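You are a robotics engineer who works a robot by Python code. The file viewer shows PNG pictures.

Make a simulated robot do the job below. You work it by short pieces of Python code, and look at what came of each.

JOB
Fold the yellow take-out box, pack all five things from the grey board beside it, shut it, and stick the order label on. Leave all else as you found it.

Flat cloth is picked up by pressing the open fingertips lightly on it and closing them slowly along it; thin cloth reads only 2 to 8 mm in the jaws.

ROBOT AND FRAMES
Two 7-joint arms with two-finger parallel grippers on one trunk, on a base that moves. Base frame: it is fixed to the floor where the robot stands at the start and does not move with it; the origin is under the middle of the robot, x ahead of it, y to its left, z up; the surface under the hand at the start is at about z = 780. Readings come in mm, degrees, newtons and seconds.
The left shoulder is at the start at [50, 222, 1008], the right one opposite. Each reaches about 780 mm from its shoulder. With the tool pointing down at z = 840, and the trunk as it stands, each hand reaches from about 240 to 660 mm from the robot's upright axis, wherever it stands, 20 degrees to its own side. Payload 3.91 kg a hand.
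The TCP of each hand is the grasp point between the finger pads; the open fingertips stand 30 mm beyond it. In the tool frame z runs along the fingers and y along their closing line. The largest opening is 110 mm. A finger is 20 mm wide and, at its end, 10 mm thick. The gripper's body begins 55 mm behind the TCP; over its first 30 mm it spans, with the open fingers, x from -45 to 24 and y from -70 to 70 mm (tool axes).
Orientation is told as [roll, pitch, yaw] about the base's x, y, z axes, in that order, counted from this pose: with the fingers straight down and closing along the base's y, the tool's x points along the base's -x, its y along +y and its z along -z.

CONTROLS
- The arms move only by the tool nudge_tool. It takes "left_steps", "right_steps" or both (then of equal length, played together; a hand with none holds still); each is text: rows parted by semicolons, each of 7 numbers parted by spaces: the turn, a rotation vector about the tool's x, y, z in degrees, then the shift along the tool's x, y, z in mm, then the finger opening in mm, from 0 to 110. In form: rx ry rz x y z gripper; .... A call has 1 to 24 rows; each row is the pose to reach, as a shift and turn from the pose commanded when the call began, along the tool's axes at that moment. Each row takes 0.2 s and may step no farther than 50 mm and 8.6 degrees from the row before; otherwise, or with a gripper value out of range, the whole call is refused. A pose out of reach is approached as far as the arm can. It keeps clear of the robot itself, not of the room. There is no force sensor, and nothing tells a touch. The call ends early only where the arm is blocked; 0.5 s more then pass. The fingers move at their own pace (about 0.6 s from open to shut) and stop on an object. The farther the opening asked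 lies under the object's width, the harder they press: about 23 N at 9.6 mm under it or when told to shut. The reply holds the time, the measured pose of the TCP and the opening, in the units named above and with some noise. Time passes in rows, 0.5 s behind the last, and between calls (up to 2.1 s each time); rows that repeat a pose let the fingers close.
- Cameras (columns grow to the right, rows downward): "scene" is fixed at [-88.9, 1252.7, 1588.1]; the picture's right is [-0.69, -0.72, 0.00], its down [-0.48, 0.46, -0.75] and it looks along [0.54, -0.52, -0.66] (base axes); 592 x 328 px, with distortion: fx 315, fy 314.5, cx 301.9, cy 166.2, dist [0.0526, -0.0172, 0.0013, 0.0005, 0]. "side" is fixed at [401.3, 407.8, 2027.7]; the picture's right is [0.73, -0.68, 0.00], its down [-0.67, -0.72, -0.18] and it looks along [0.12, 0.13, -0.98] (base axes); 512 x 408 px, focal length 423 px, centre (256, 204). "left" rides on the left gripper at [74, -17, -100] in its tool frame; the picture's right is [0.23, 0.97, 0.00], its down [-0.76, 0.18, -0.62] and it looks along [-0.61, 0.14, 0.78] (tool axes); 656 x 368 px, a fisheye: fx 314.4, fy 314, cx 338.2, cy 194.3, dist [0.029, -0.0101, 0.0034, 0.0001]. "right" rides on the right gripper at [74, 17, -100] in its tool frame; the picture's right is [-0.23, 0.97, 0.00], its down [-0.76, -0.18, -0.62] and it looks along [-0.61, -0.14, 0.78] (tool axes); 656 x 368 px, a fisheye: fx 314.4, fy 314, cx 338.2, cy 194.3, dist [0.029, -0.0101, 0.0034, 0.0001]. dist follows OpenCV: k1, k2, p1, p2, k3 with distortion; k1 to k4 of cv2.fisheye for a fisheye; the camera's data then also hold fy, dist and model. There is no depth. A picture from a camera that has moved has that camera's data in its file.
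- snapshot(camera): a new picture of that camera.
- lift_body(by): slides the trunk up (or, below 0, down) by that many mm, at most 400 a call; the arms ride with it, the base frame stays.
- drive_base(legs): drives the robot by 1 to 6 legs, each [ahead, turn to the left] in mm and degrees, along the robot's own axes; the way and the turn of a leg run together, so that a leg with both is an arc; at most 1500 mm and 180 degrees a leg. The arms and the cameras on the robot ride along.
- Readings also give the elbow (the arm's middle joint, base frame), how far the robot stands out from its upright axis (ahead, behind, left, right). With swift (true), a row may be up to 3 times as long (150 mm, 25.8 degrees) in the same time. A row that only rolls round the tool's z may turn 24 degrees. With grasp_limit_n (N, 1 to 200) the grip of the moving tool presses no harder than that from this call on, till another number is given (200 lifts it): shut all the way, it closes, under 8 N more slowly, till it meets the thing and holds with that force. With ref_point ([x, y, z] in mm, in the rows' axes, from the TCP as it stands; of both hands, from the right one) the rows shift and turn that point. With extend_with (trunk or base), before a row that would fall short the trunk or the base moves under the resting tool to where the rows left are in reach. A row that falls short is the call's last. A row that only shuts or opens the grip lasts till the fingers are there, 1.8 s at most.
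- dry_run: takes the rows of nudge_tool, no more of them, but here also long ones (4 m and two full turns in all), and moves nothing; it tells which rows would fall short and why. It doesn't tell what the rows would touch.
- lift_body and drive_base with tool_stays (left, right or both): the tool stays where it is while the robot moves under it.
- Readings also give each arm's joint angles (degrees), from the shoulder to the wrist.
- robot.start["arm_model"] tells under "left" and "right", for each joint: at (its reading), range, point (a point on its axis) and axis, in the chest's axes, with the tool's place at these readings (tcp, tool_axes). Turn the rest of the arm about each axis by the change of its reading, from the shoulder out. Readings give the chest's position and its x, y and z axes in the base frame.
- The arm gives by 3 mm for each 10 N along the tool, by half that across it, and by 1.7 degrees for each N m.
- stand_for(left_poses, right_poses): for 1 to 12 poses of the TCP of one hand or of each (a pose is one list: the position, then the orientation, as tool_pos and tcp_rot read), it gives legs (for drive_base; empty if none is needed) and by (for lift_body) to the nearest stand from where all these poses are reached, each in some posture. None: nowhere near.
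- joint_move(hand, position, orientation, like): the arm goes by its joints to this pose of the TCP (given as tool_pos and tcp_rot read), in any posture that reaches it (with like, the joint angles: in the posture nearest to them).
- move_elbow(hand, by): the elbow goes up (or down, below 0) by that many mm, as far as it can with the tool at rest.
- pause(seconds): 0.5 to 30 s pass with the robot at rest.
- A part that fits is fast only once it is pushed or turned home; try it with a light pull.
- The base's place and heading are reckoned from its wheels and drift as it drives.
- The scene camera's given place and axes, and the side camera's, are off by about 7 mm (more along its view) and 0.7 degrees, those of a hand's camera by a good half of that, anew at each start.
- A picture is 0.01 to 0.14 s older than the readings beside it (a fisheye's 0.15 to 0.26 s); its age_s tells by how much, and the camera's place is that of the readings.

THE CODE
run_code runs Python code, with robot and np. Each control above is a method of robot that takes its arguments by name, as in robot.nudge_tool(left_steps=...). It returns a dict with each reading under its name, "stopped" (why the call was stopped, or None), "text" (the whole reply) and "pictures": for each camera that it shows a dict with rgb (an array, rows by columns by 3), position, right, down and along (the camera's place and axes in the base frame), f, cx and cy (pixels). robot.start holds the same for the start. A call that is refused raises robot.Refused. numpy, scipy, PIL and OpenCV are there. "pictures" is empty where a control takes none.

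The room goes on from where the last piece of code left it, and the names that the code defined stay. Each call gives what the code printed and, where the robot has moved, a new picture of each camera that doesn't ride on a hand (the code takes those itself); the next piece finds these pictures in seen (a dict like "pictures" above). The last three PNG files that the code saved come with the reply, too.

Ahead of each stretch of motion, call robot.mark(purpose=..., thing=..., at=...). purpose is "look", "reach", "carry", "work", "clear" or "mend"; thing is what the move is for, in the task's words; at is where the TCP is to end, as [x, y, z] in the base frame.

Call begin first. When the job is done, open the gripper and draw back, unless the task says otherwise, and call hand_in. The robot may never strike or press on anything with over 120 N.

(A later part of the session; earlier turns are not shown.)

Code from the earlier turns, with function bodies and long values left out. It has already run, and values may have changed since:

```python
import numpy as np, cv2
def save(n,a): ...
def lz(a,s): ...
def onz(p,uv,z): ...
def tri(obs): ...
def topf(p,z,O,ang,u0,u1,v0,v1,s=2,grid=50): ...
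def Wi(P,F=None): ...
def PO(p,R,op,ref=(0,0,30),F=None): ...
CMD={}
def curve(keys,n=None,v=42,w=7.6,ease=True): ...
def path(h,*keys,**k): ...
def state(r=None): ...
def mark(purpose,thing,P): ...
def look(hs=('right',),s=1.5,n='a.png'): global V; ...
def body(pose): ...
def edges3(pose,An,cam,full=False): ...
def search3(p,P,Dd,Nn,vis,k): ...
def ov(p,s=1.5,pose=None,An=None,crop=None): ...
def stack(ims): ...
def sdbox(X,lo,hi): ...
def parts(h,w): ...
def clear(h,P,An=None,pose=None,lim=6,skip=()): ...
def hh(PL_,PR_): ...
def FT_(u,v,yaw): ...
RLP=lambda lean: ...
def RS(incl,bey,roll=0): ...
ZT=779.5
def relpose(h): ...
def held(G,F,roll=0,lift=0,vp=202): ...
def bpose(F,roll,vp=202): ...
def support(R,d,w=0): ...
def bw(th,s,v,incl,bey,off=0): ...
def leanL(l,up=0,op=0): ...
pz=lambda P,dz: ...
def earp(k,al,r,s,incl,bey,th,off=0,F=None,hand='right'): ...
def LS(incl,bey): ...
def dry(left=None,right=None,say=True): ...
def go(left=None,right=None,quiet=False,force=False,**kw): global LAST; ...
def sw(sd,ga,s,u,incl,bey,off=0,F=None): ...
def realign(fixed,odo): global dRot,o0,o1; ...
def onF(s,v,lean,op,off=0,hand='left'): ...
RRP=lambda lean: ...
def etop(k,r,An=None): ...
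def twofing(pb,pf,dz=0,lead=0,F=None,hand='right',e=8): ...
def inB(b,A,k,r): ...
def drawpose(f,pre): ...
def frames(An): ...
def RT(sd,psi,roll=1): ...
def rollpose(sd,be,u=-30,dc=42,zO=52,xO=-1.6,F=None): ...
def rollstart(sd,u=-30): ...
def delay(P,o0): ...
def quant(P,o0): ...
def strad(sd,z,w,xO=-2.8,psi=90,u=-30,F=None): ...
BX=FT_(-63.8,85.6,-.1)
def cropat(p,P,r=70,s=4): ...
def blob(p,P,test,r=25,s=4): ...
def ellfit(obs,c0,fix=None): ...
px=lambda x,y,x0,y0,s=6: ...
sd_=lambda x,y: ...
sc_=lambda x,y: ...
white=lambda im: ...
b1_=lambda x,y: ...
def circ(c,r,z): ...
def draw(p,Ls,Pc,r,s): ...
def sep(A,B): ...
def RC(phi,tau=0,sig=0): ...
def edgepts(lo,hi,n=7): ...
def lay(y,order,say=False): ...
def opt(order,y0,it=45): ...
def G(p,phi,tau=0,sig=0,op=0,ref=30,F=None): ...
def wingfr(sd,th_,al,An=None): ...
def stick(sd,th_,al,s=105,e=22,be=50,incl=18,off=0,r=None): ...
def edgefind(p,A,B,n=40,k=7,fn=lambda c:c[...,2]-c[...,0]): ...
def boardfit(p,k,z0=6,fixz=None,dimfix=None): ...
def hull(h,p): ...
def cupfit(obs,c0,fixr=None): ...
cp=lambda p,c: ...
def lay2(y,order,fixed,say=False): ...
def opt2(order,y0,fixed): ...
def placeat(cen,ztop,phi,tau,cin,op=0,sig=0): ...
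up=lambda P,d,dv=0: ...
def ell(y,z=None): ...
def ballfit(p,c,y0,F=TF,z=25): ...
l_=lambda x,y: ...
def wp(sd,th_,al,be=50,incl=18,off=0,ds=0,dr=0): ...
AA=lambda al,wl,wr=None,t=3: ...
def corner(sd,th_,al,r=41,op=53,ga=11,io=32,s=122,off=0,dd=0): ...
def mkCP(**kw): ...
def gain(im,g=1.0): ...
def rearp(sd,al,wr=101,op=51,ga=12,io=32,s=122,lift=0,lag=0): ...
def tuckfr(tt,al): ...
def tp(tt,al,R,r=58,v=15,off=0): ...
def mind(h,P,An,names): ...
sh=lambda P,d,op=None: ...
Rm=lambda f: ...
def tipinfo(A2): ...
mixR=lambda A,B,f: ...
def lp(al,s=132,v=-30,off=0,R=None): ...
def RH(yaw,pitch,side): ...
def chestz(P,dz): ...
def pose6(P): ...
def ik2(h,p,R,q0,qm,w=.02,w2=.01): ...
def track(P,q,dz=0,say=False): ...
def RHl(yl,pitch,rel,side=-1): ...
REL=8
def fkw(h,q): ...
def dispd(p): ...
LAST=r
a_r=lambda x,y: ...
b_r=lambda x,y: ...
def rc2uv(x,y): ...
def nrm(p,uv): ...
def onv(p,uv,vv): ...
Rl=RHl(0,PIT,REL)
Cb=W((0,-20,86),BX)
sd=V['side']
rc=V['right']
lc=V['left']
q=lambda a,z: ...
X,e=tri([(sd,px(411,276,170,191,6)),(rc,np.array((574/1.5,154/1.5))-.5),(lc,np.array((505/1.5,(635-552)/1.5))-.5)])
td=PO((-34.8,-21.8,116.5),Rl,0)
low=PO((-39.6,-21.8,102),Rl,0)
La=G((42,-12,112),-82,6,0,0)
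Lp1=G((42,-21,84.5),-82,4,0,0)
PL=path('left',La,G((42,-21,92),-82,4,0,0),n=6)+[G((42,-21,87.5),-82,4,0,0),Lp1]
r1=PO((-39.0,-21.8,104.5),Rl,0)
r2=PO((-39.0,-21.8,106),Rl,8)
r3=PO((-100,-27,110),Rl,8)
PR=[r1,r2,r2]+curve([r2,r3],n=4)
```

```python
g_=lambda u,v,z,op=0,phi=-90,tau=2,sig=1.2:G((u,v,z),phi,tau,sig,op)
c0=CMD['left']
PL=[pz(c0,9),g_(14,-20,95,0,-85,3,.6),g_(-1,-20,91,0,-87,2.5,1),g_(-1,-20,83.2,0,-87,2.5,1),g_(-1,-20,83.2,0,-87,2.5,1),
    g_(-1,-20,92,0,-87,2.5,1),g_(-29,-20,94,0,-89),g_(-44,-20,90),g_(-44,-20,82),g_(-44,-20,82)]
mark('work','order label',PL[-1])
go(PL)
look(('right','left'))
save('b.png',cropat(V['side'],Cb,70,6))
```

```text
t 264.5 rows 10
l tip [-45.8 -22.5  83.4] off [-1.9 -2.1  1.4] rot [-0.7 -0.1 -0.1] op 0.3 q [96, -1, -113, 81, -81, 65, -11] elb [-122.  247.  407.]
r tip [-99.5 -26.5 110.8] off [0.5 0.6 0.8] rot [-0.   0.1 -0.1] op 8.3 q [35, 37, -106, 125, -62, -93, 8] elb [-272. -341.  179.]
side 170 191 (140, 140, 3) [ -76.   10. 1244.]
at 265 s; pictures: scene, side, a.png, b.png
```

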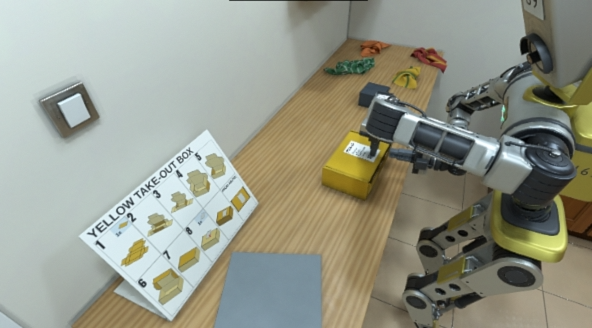

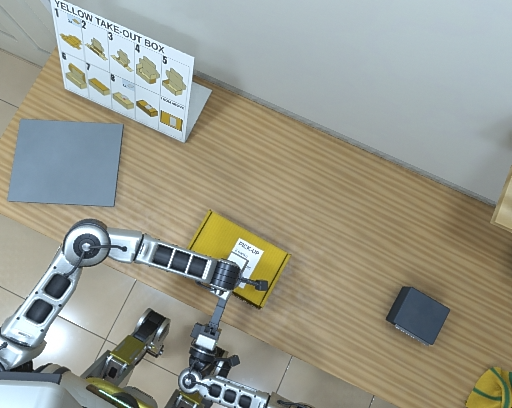

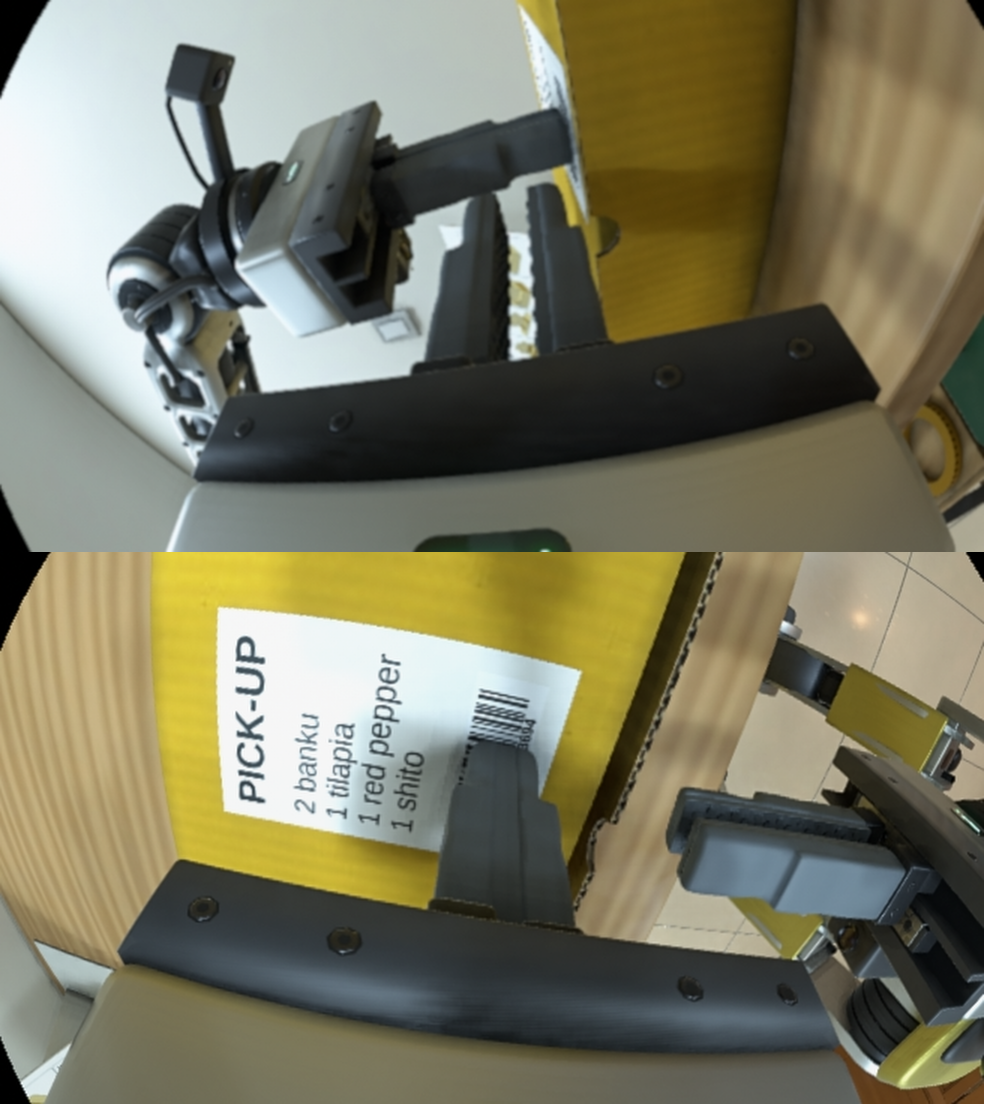

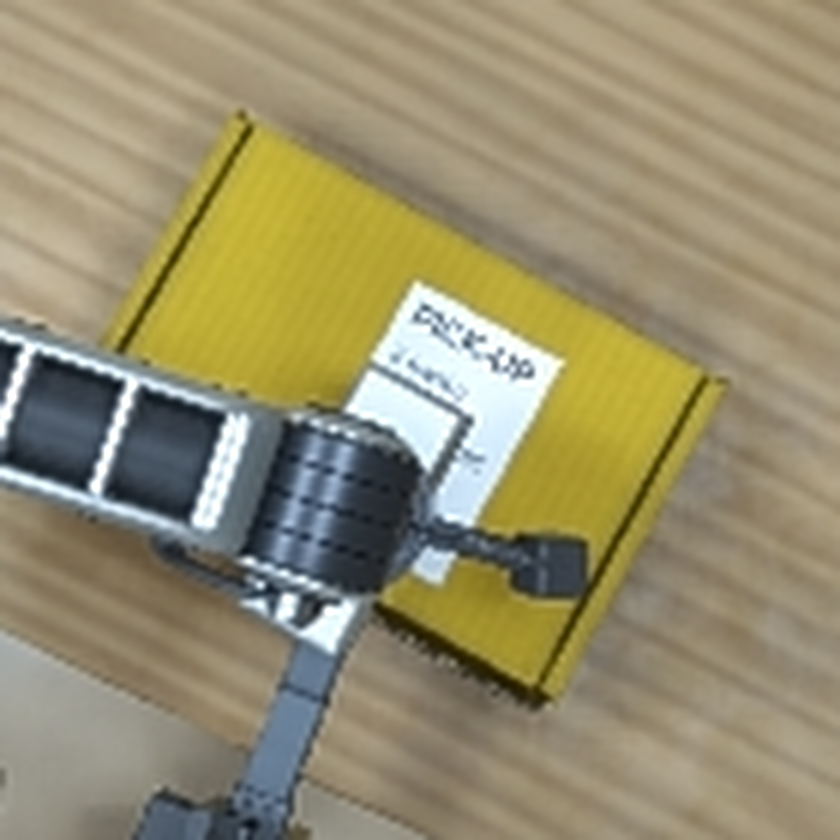

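```python
h_=lambda v,z,op=76,u=-1:g_(u,v,z,op,-90,2,1.8)
c0=CMD['left']
PL=[pz(c0,10),h_(-30,100,0,-28),h_(-41,99,76,-9),h_(-44,94),h_(-44,89),h_(-44,82),h_(-44,82),
    h_(-44,93),h_(-8,95),h_(5,90),h_(5,82),h_(5,82)]
mark('work','order label',PL[-1])
go(PL)
look(('right','left'))
save('b.png',cropat(V['side'],Cb,70,6))
```

```text
t 267.1 rows 12
l tip [-2.4  2.  84.3] off [-1.4 -2.7  2.3] rot [-0.5  0.  -0.2] op 76.1 q [94, 1, -112, 75, -81, 67, -20] elb [-118.  262.  402.]
r tip [-99.4 -26.5 111. ] off [0.6 0.5 1. ] rot [-0.   0.1 -0.1] op 8.3 q [35, 37, -106, 125, -62, -93, 8] elb [-272. -341.  179.]
side 170 191 (140, 140, 3) [ -76.   10. 1244.]
at 267 s; pictures: scene, side, a.png, b.png
```

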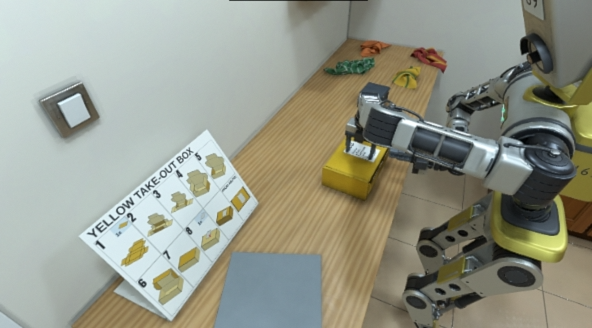

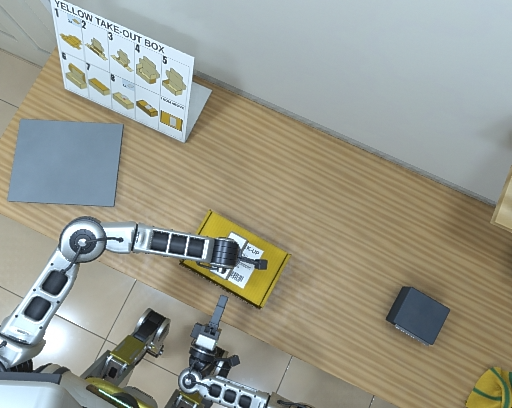

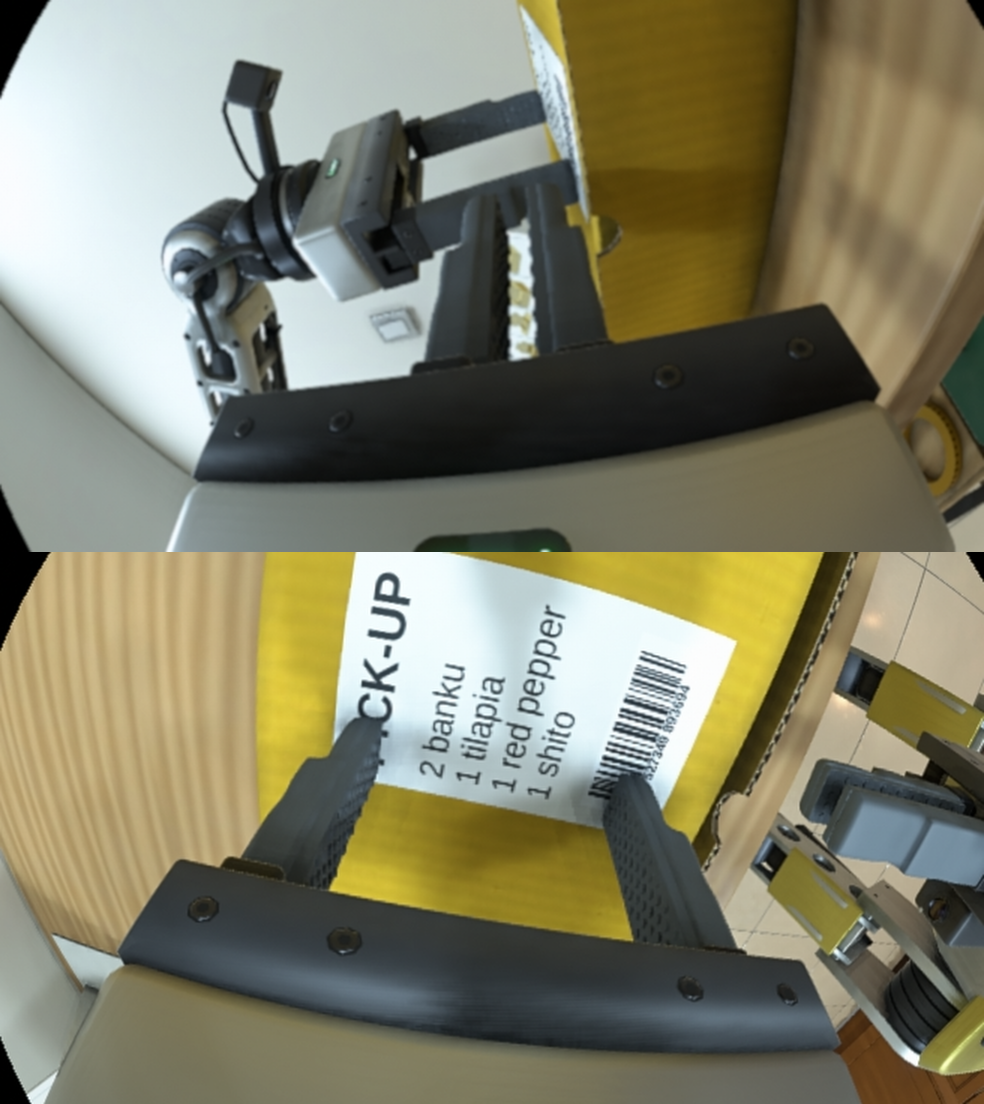

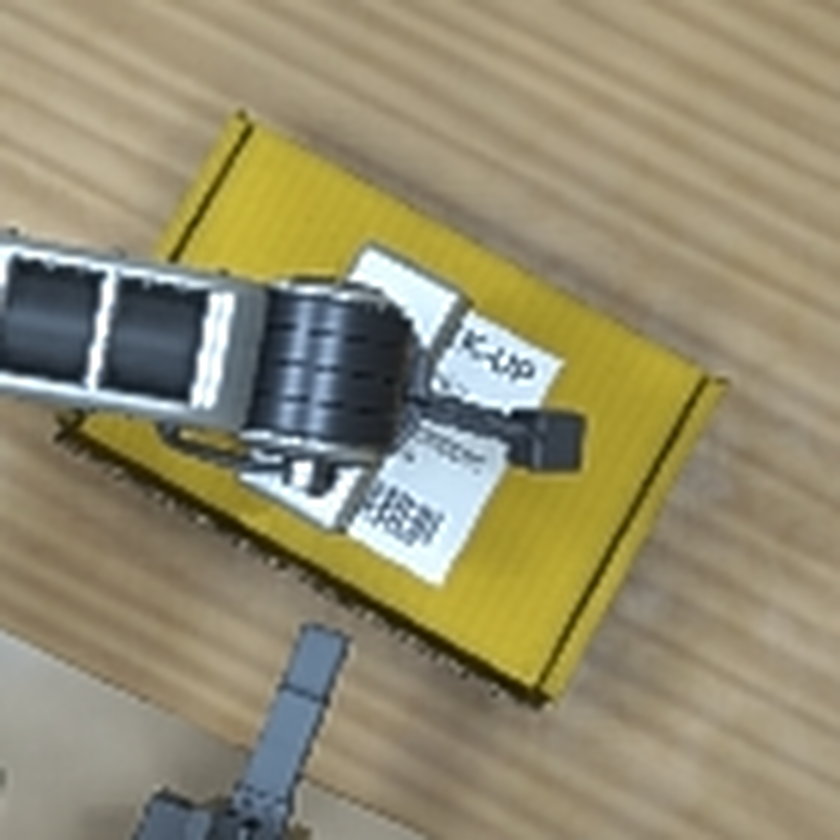

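```python
c0=CMD['left']
Le=G((0,165,225),-80,30,0,76)
PL=path('left',pz(c0,35),Le)
Re=PO((-118,-170,190),RHl(0,6,REL),76)
PR=path('right',PO((-112,-60,135),RHl(0,4,REL),8),Re,n=len(PL))
PR=[(p[0],p[1],8 if i<2 else 76) for i,p in enumerate(PR)]
print(len(PL),[hh(a,b) for a,b in zip(PL,PR)])
mark('clear','yellow take-out box',Le)
go(PL,PR)
look(('right','left'))
save('b.png',topf(V['side'],ZT+86,BX[:2],BX[2],-110,110,-150,150,3,20))
```

```text
8 [(57, 'f+/f-tip'), (73, 'f+/f-tip'), (95, 'f+/f-tip'), (130, 'f+/f-tip'), (172, 'f+tip/f-tip'), (224, 'f+tip/f-tip'), (285, 'f+tip/f-tip'), (316, 'f+tip/f-tip')]
dry 8 right hand would fall short: row 3, 4, 5, 6, 7, 8 (row 3: the arm would meet the robot's body; short by 23.0 mm and 0.0 degrees; the last pose is in reach with the trunk moved by 50.0 mm; with extend_with the robot looks for a place from which the rows are in reach)
Traceback (most recent call last):
  File "code176", line 9, in <module>
    go(PL,PR)
    ~~^^^^^^^
  File "code47", line 11, in go
    if not force and not dry(left,right,False): raise RuntimeError('not in reach; nothing moved')
                                                ^^^^^^^^^^^^^^^^^^^^^^^^^^^^^^^^^^^^^^^^^^^^^^^^^
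RuntimeError: not in reach; nothing moved
at 267 s; pictures: scene, side
```

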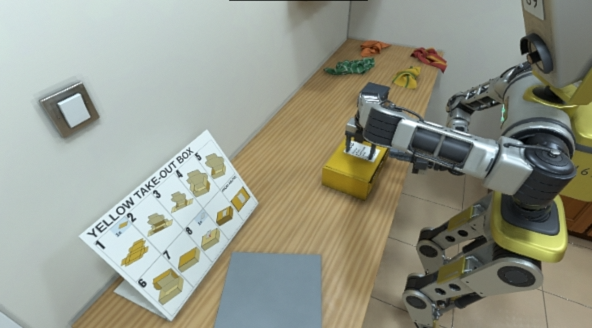

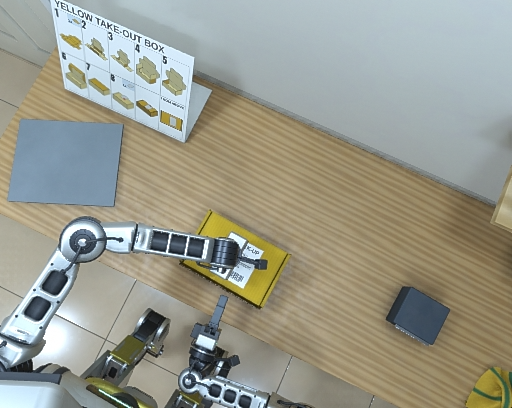

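```python
for (m,e,ym,ye,pe) in (((-100,-75,128),(-80,-230,175),8,28,12),((-98,-75,130),(-70,-230,180),6,20,15),((-100,-75,128),(-90,-220,170),10,38,15)):
    Re=PO(e,RHl(ye,pe,REL),76)
    PR=path('right',PO(m,RHl(ym,5,REL),8),Re,n=len(PL))
    PR=[(p[0],p[1],8 if i<3 else 76) for i,p in enumerate(PR)]
    ok=dry(PL,PR);print(track(PR,np.array(LAST['right_joint angles'])),[Wi(p[0]+p[1]@[0,0,30]).round().tolist() for p in PR],dispd(Re))
    if ok: break
```

```text
dry 8 every row is in reach
(array([  49.57766396,  101.0660897 ,  -95.51438731,  127.86284667,
       -115.32280658,  -27.45917551,   91.39962064]), 6, np.float64(0.0), 23) [[-100.0, -44.0, 117.0], [-100.0, -72.0, 127.0], [-99.0, -100.0, 137.0], [-96.0, -129.0, 146.0], [-93.0, -158.0, 155.0], [-88.0, -187.0, 164.0], [-83.0, -217.0, 172.0], [-80.0, -230.0, 175.0]] 188
at 267 s; pictures: scene, side
```

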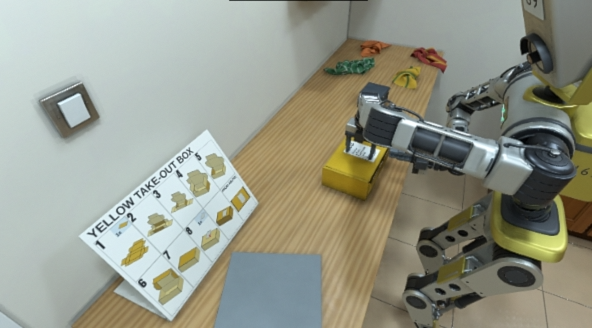

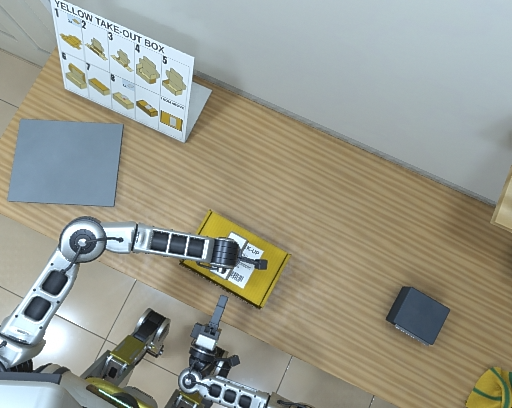

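```python
opts=[]
for (m,e,ym,ye,pe) in (((-99,-75,126),(-85,-200,160),2,4,12),((-99,-75,126),(-85,-200,160),3,10,12),((-99,-75,126),(-75,-210,165),0,0,12),((-99,-75,126),(-85,-200,165),3,8,20)):
    Re=PO(e,RHl(ye,pe,REL),76)
    PR=path('right',PO(m,RHl(ym,3+(pe-3)*.3,REL),8),Re,n=len(PL))
    PR=[(p[0],p[1],8 if i<3 else 76) for i,p in enumerate(PR)]
    ok=dry(PL,PR);t=track(PR,np.array(LAST['right_joint angles']));print(ok,t[0].round(),t[1:]);opts.append((ok,PR))
```

```text
dry 8 every row is in reach
True [  44.   87. -102.  142.  -57.  -57.   29.] (2, np.float64(1.6), 8)
dry 8 every row is in reach
True [  48.   91. -104.  140.  -63.  -47.   36.] (3, np.float64(0.0), 9)
dry 8 every row is in reach
True [ 40.  86. -96. 142. -53. -60.  27.] (2, np.float64(3.2), 7)
dry 8 right hand would fall short: row 5, 6, 7, 8 (row 5: joint 4 at its end (1 is at the shoulder); short by 8.0 mm and 1.0 degrees; the last pose is in reach with the trunk moved by 50.0 mm; with extend_with the robot looks for a place from which the rows are in reach)
False [ 28.  93. -78. 142. -50. -41.  30.] (2, np.float64(13.2), 10)
at 267 s; pictures: scene, side
```

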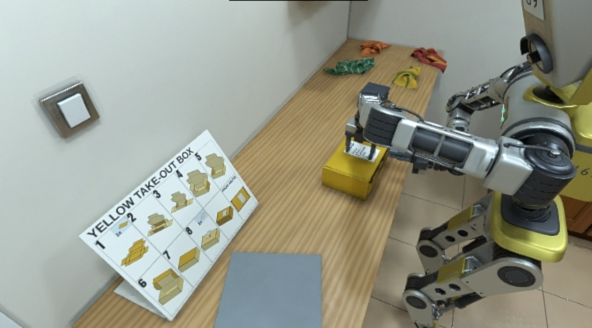

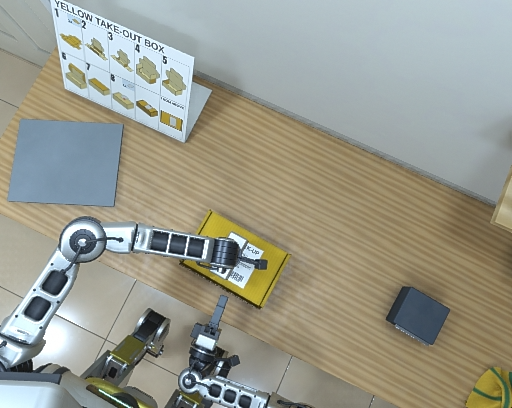

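```python
Re=PO((-75,-240,145),RHl(10,2,REL),76)
PR=path('right',PO((-99,-90,126),RHl(4,3,REL),8),Re,n=len(PL))
PR=[(p[0],p[1],8 if i<5 else 76) for i,p in enumerate(PR)]
t=track(PR,np.array(LAST['right_joint angles']));print(t,[Wi(p[0]+p[1]@[0,0,30]).round().tolist() for p in PR])
assert t[1]>=5
mark('clear','yellow take-out box',Le)
go(PL,PR)
look(('right','left'))
save('b.png',topf(V['side'],ZT+86,BX[:2],BX[2],-110,110,-150,150,3,20))
```

```text
(array([  46.81378562,   88.37744088, -108.57527586,  126.73858432,
        -85.14278664,  -56.023367  ,   54.77204364]), 10, np.float64(0.0), 9) [[-100.0, -45.0, 115.0], [-100.0, -75.0, 123.0], [-98.0, -104.0, 129.0], [-95.0, -135.0, 134.0], [-91.0, -165.0, 138.0], [-85.0, -195.0, 142.0], [-78.0, -226.0, 144.0], [-75.0, -240.0, 145.0]]
t 269.2 rows 8
l tip [ -0.9 164.7 222.6] off [-0.8  0.  -2.6] rot [-0.6  0.1 -0.4] op 76.0 q [102, 50, -100, 102, -66, 61, -34] elb [-217.  486.  419.]
r tip [ -75.5 -239.9  145.3] off [-0.5  0.   0.5] rot [0.  0.3 0.1] op 76.0 q [48, 89, -109, 128, -85, -55, 55] elb [-400. -472.  362.]
at 269 s; pictures: scene, side, a.png, b.png
```

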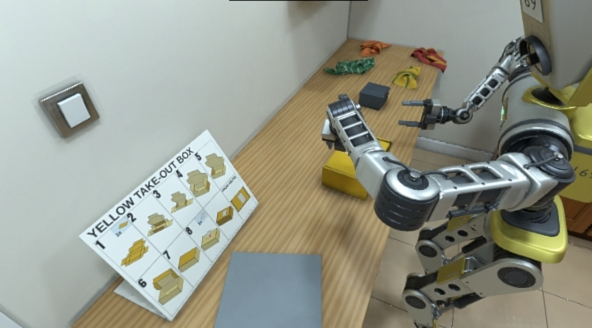

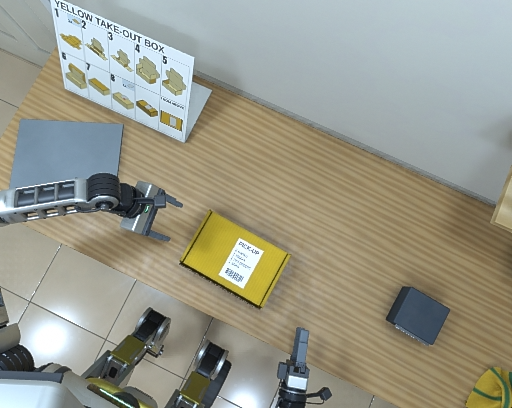

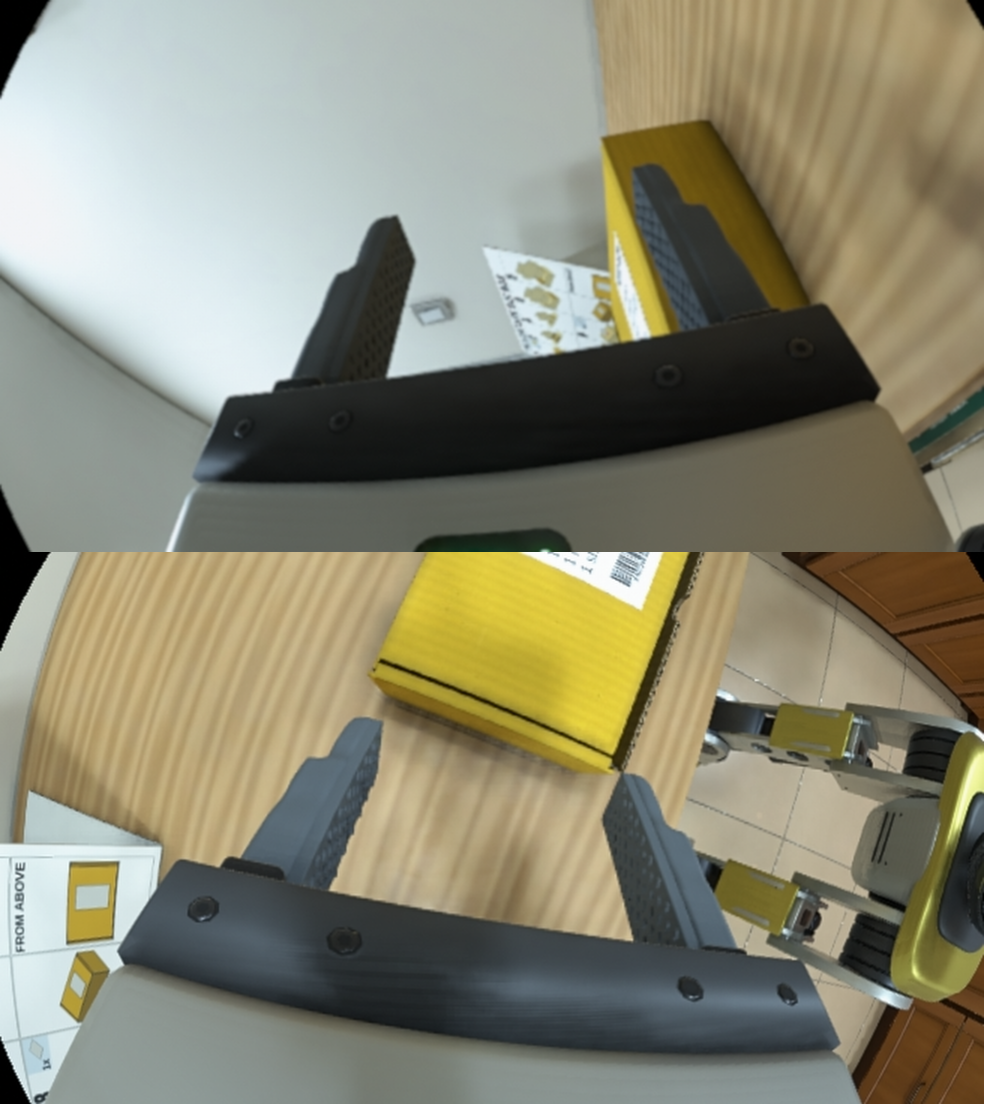

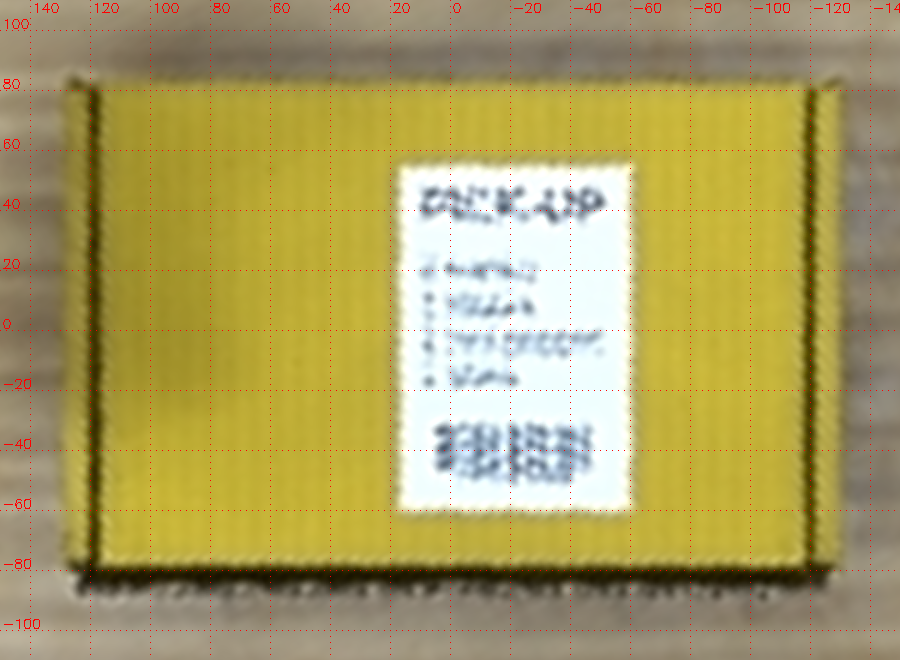

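```python
Vb=V
r=robot.pause(seconds=3);LAST=r
look(('right','left'))
for c in ('side','right','left'):
    d=np.abs(cv2.GaussianBlur(V[c]['rgb'].astype(np.float32),(0,0),1)-cv2.GaussianBlur(Vb[c]['rgb'].astype(np.float32),(0,0),1)).max(2);print(c,d.max().round(),(d>25).sum())
st=robot.start['pictures']
save('a.png',np.hstack([lz(st['side']['rgb'],1.5),lz(V['side']['rgb'],1.5)]))
save('b.png',np.vstack([lz(st['scene']['rgb'],1.6),lz(V['scene']['rgb'],1.6)]))
save('c.png',np.hstack([lz(V['right']['rgb'][60:240,380:560],4),lz(V['left']['rgb'][0:180,280:480],4)]))
```

```text
side 83.0 25
right 53.0 563
left 144.0 9286
at 272 s; pictures: scene, side, a.png, b.png, c.png
```

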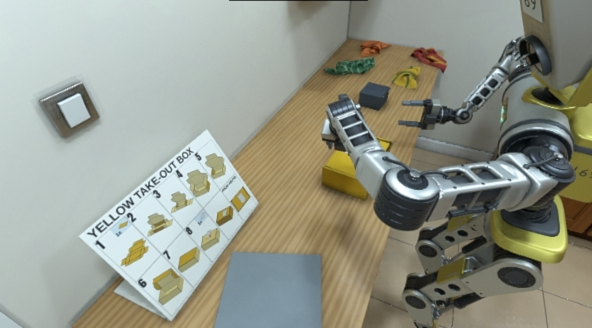

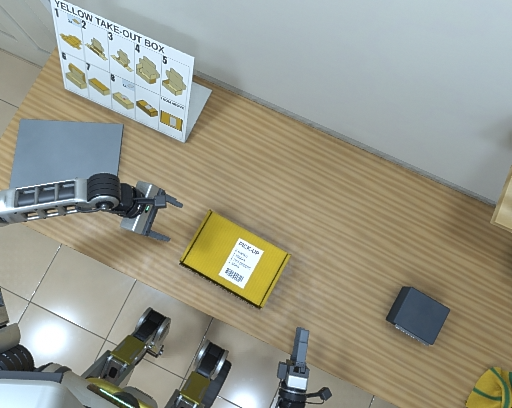

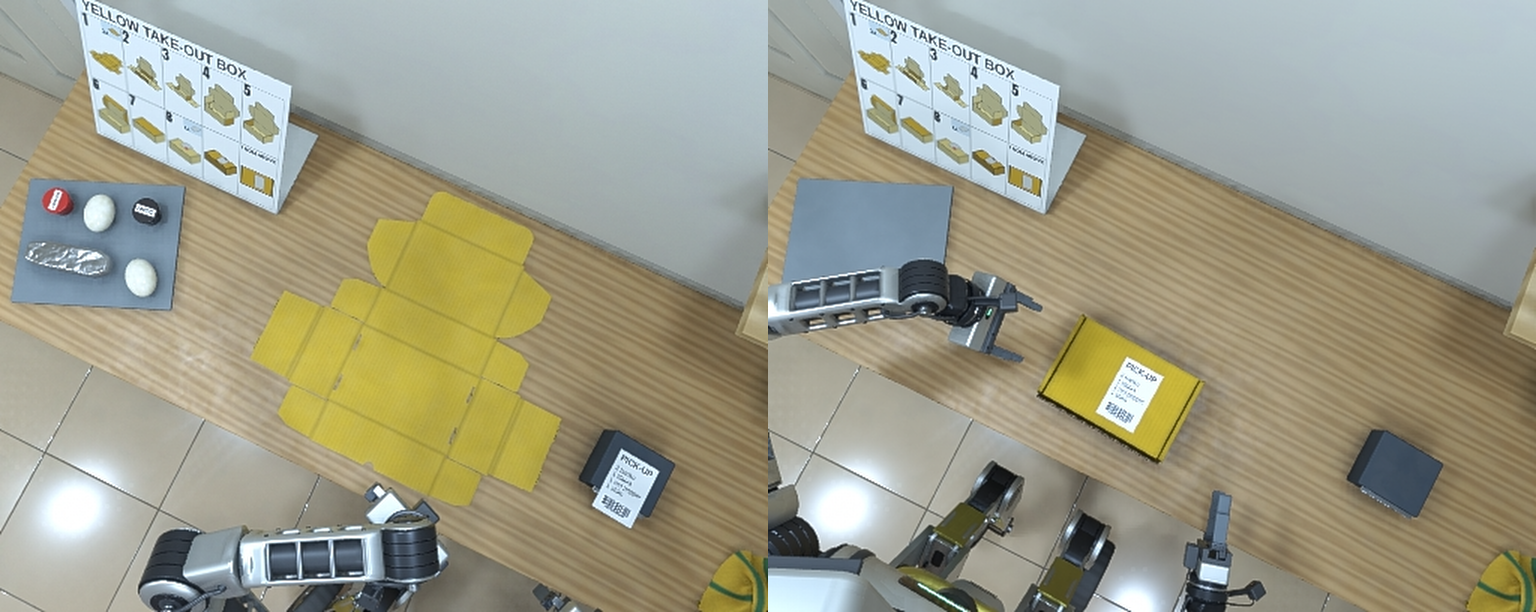

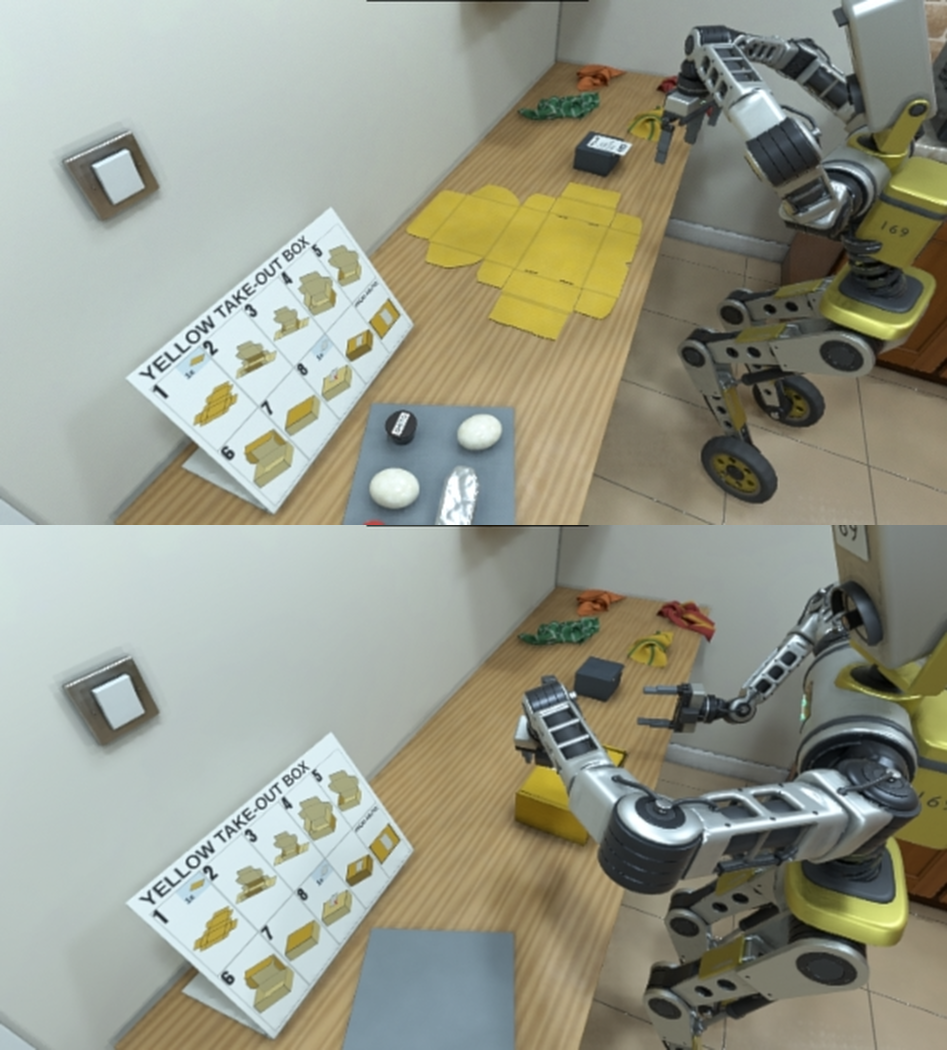

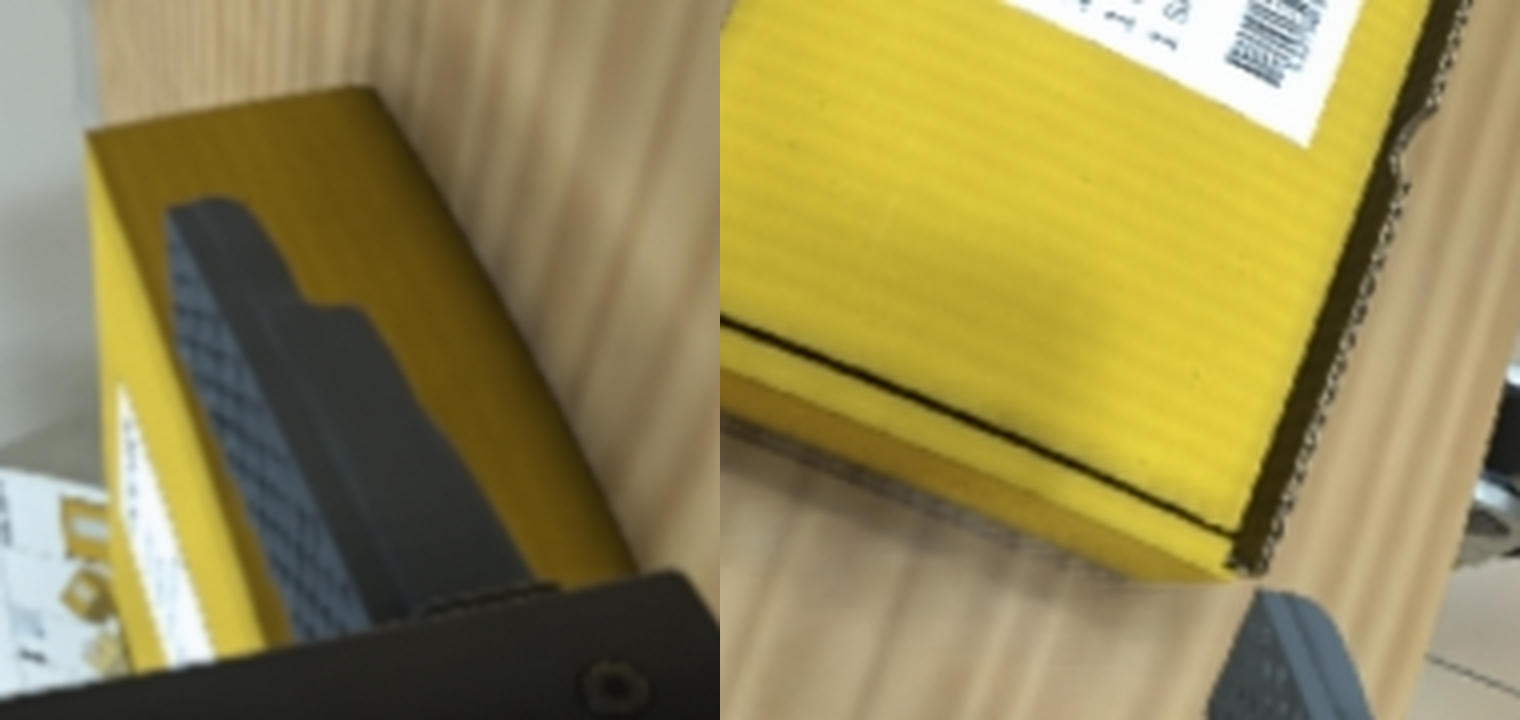

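```python
d=np.abs(cv2.GaussianBlur(V['side']['rgb'].astype(np.float32),(0,0),1)-cv2.GaussianBlur(Vb['side']['rgb'].astype(np.float32),(0,0),1)).max(2)
ys,xs=np.nonzero(d>25);print(sorted(set(zip((xs//10*10).tolist(),(ys//10*10).tolist()))));print('box area max diff',d[205:312,180:296].max().round())
state()
```

```text
[(100, 200), (130, 200), (140, 200), (140, 210)]
box area max diff 9.0
l tip [ -1.1 164.5 222.7] off [-1.  -0.2 -2.5] rot [-0.5  0.1 -0.4] op 76.0 q [102, 50, -100, 102, -66, 61, -34] elb [-218.  486.  422.]
r tip [ -75.3 -239.9  145.3] off [-0.3  0.1  0.5] rot [0.  0.2 0. ] op 76.0 q [48, 89, -109, 128, -85, -55, 55] elb [-400. -472.  362.]
at 272 s; pictures: none, as the robot has not moved
```

Request:
hand_in()

```text
Handed in.
```

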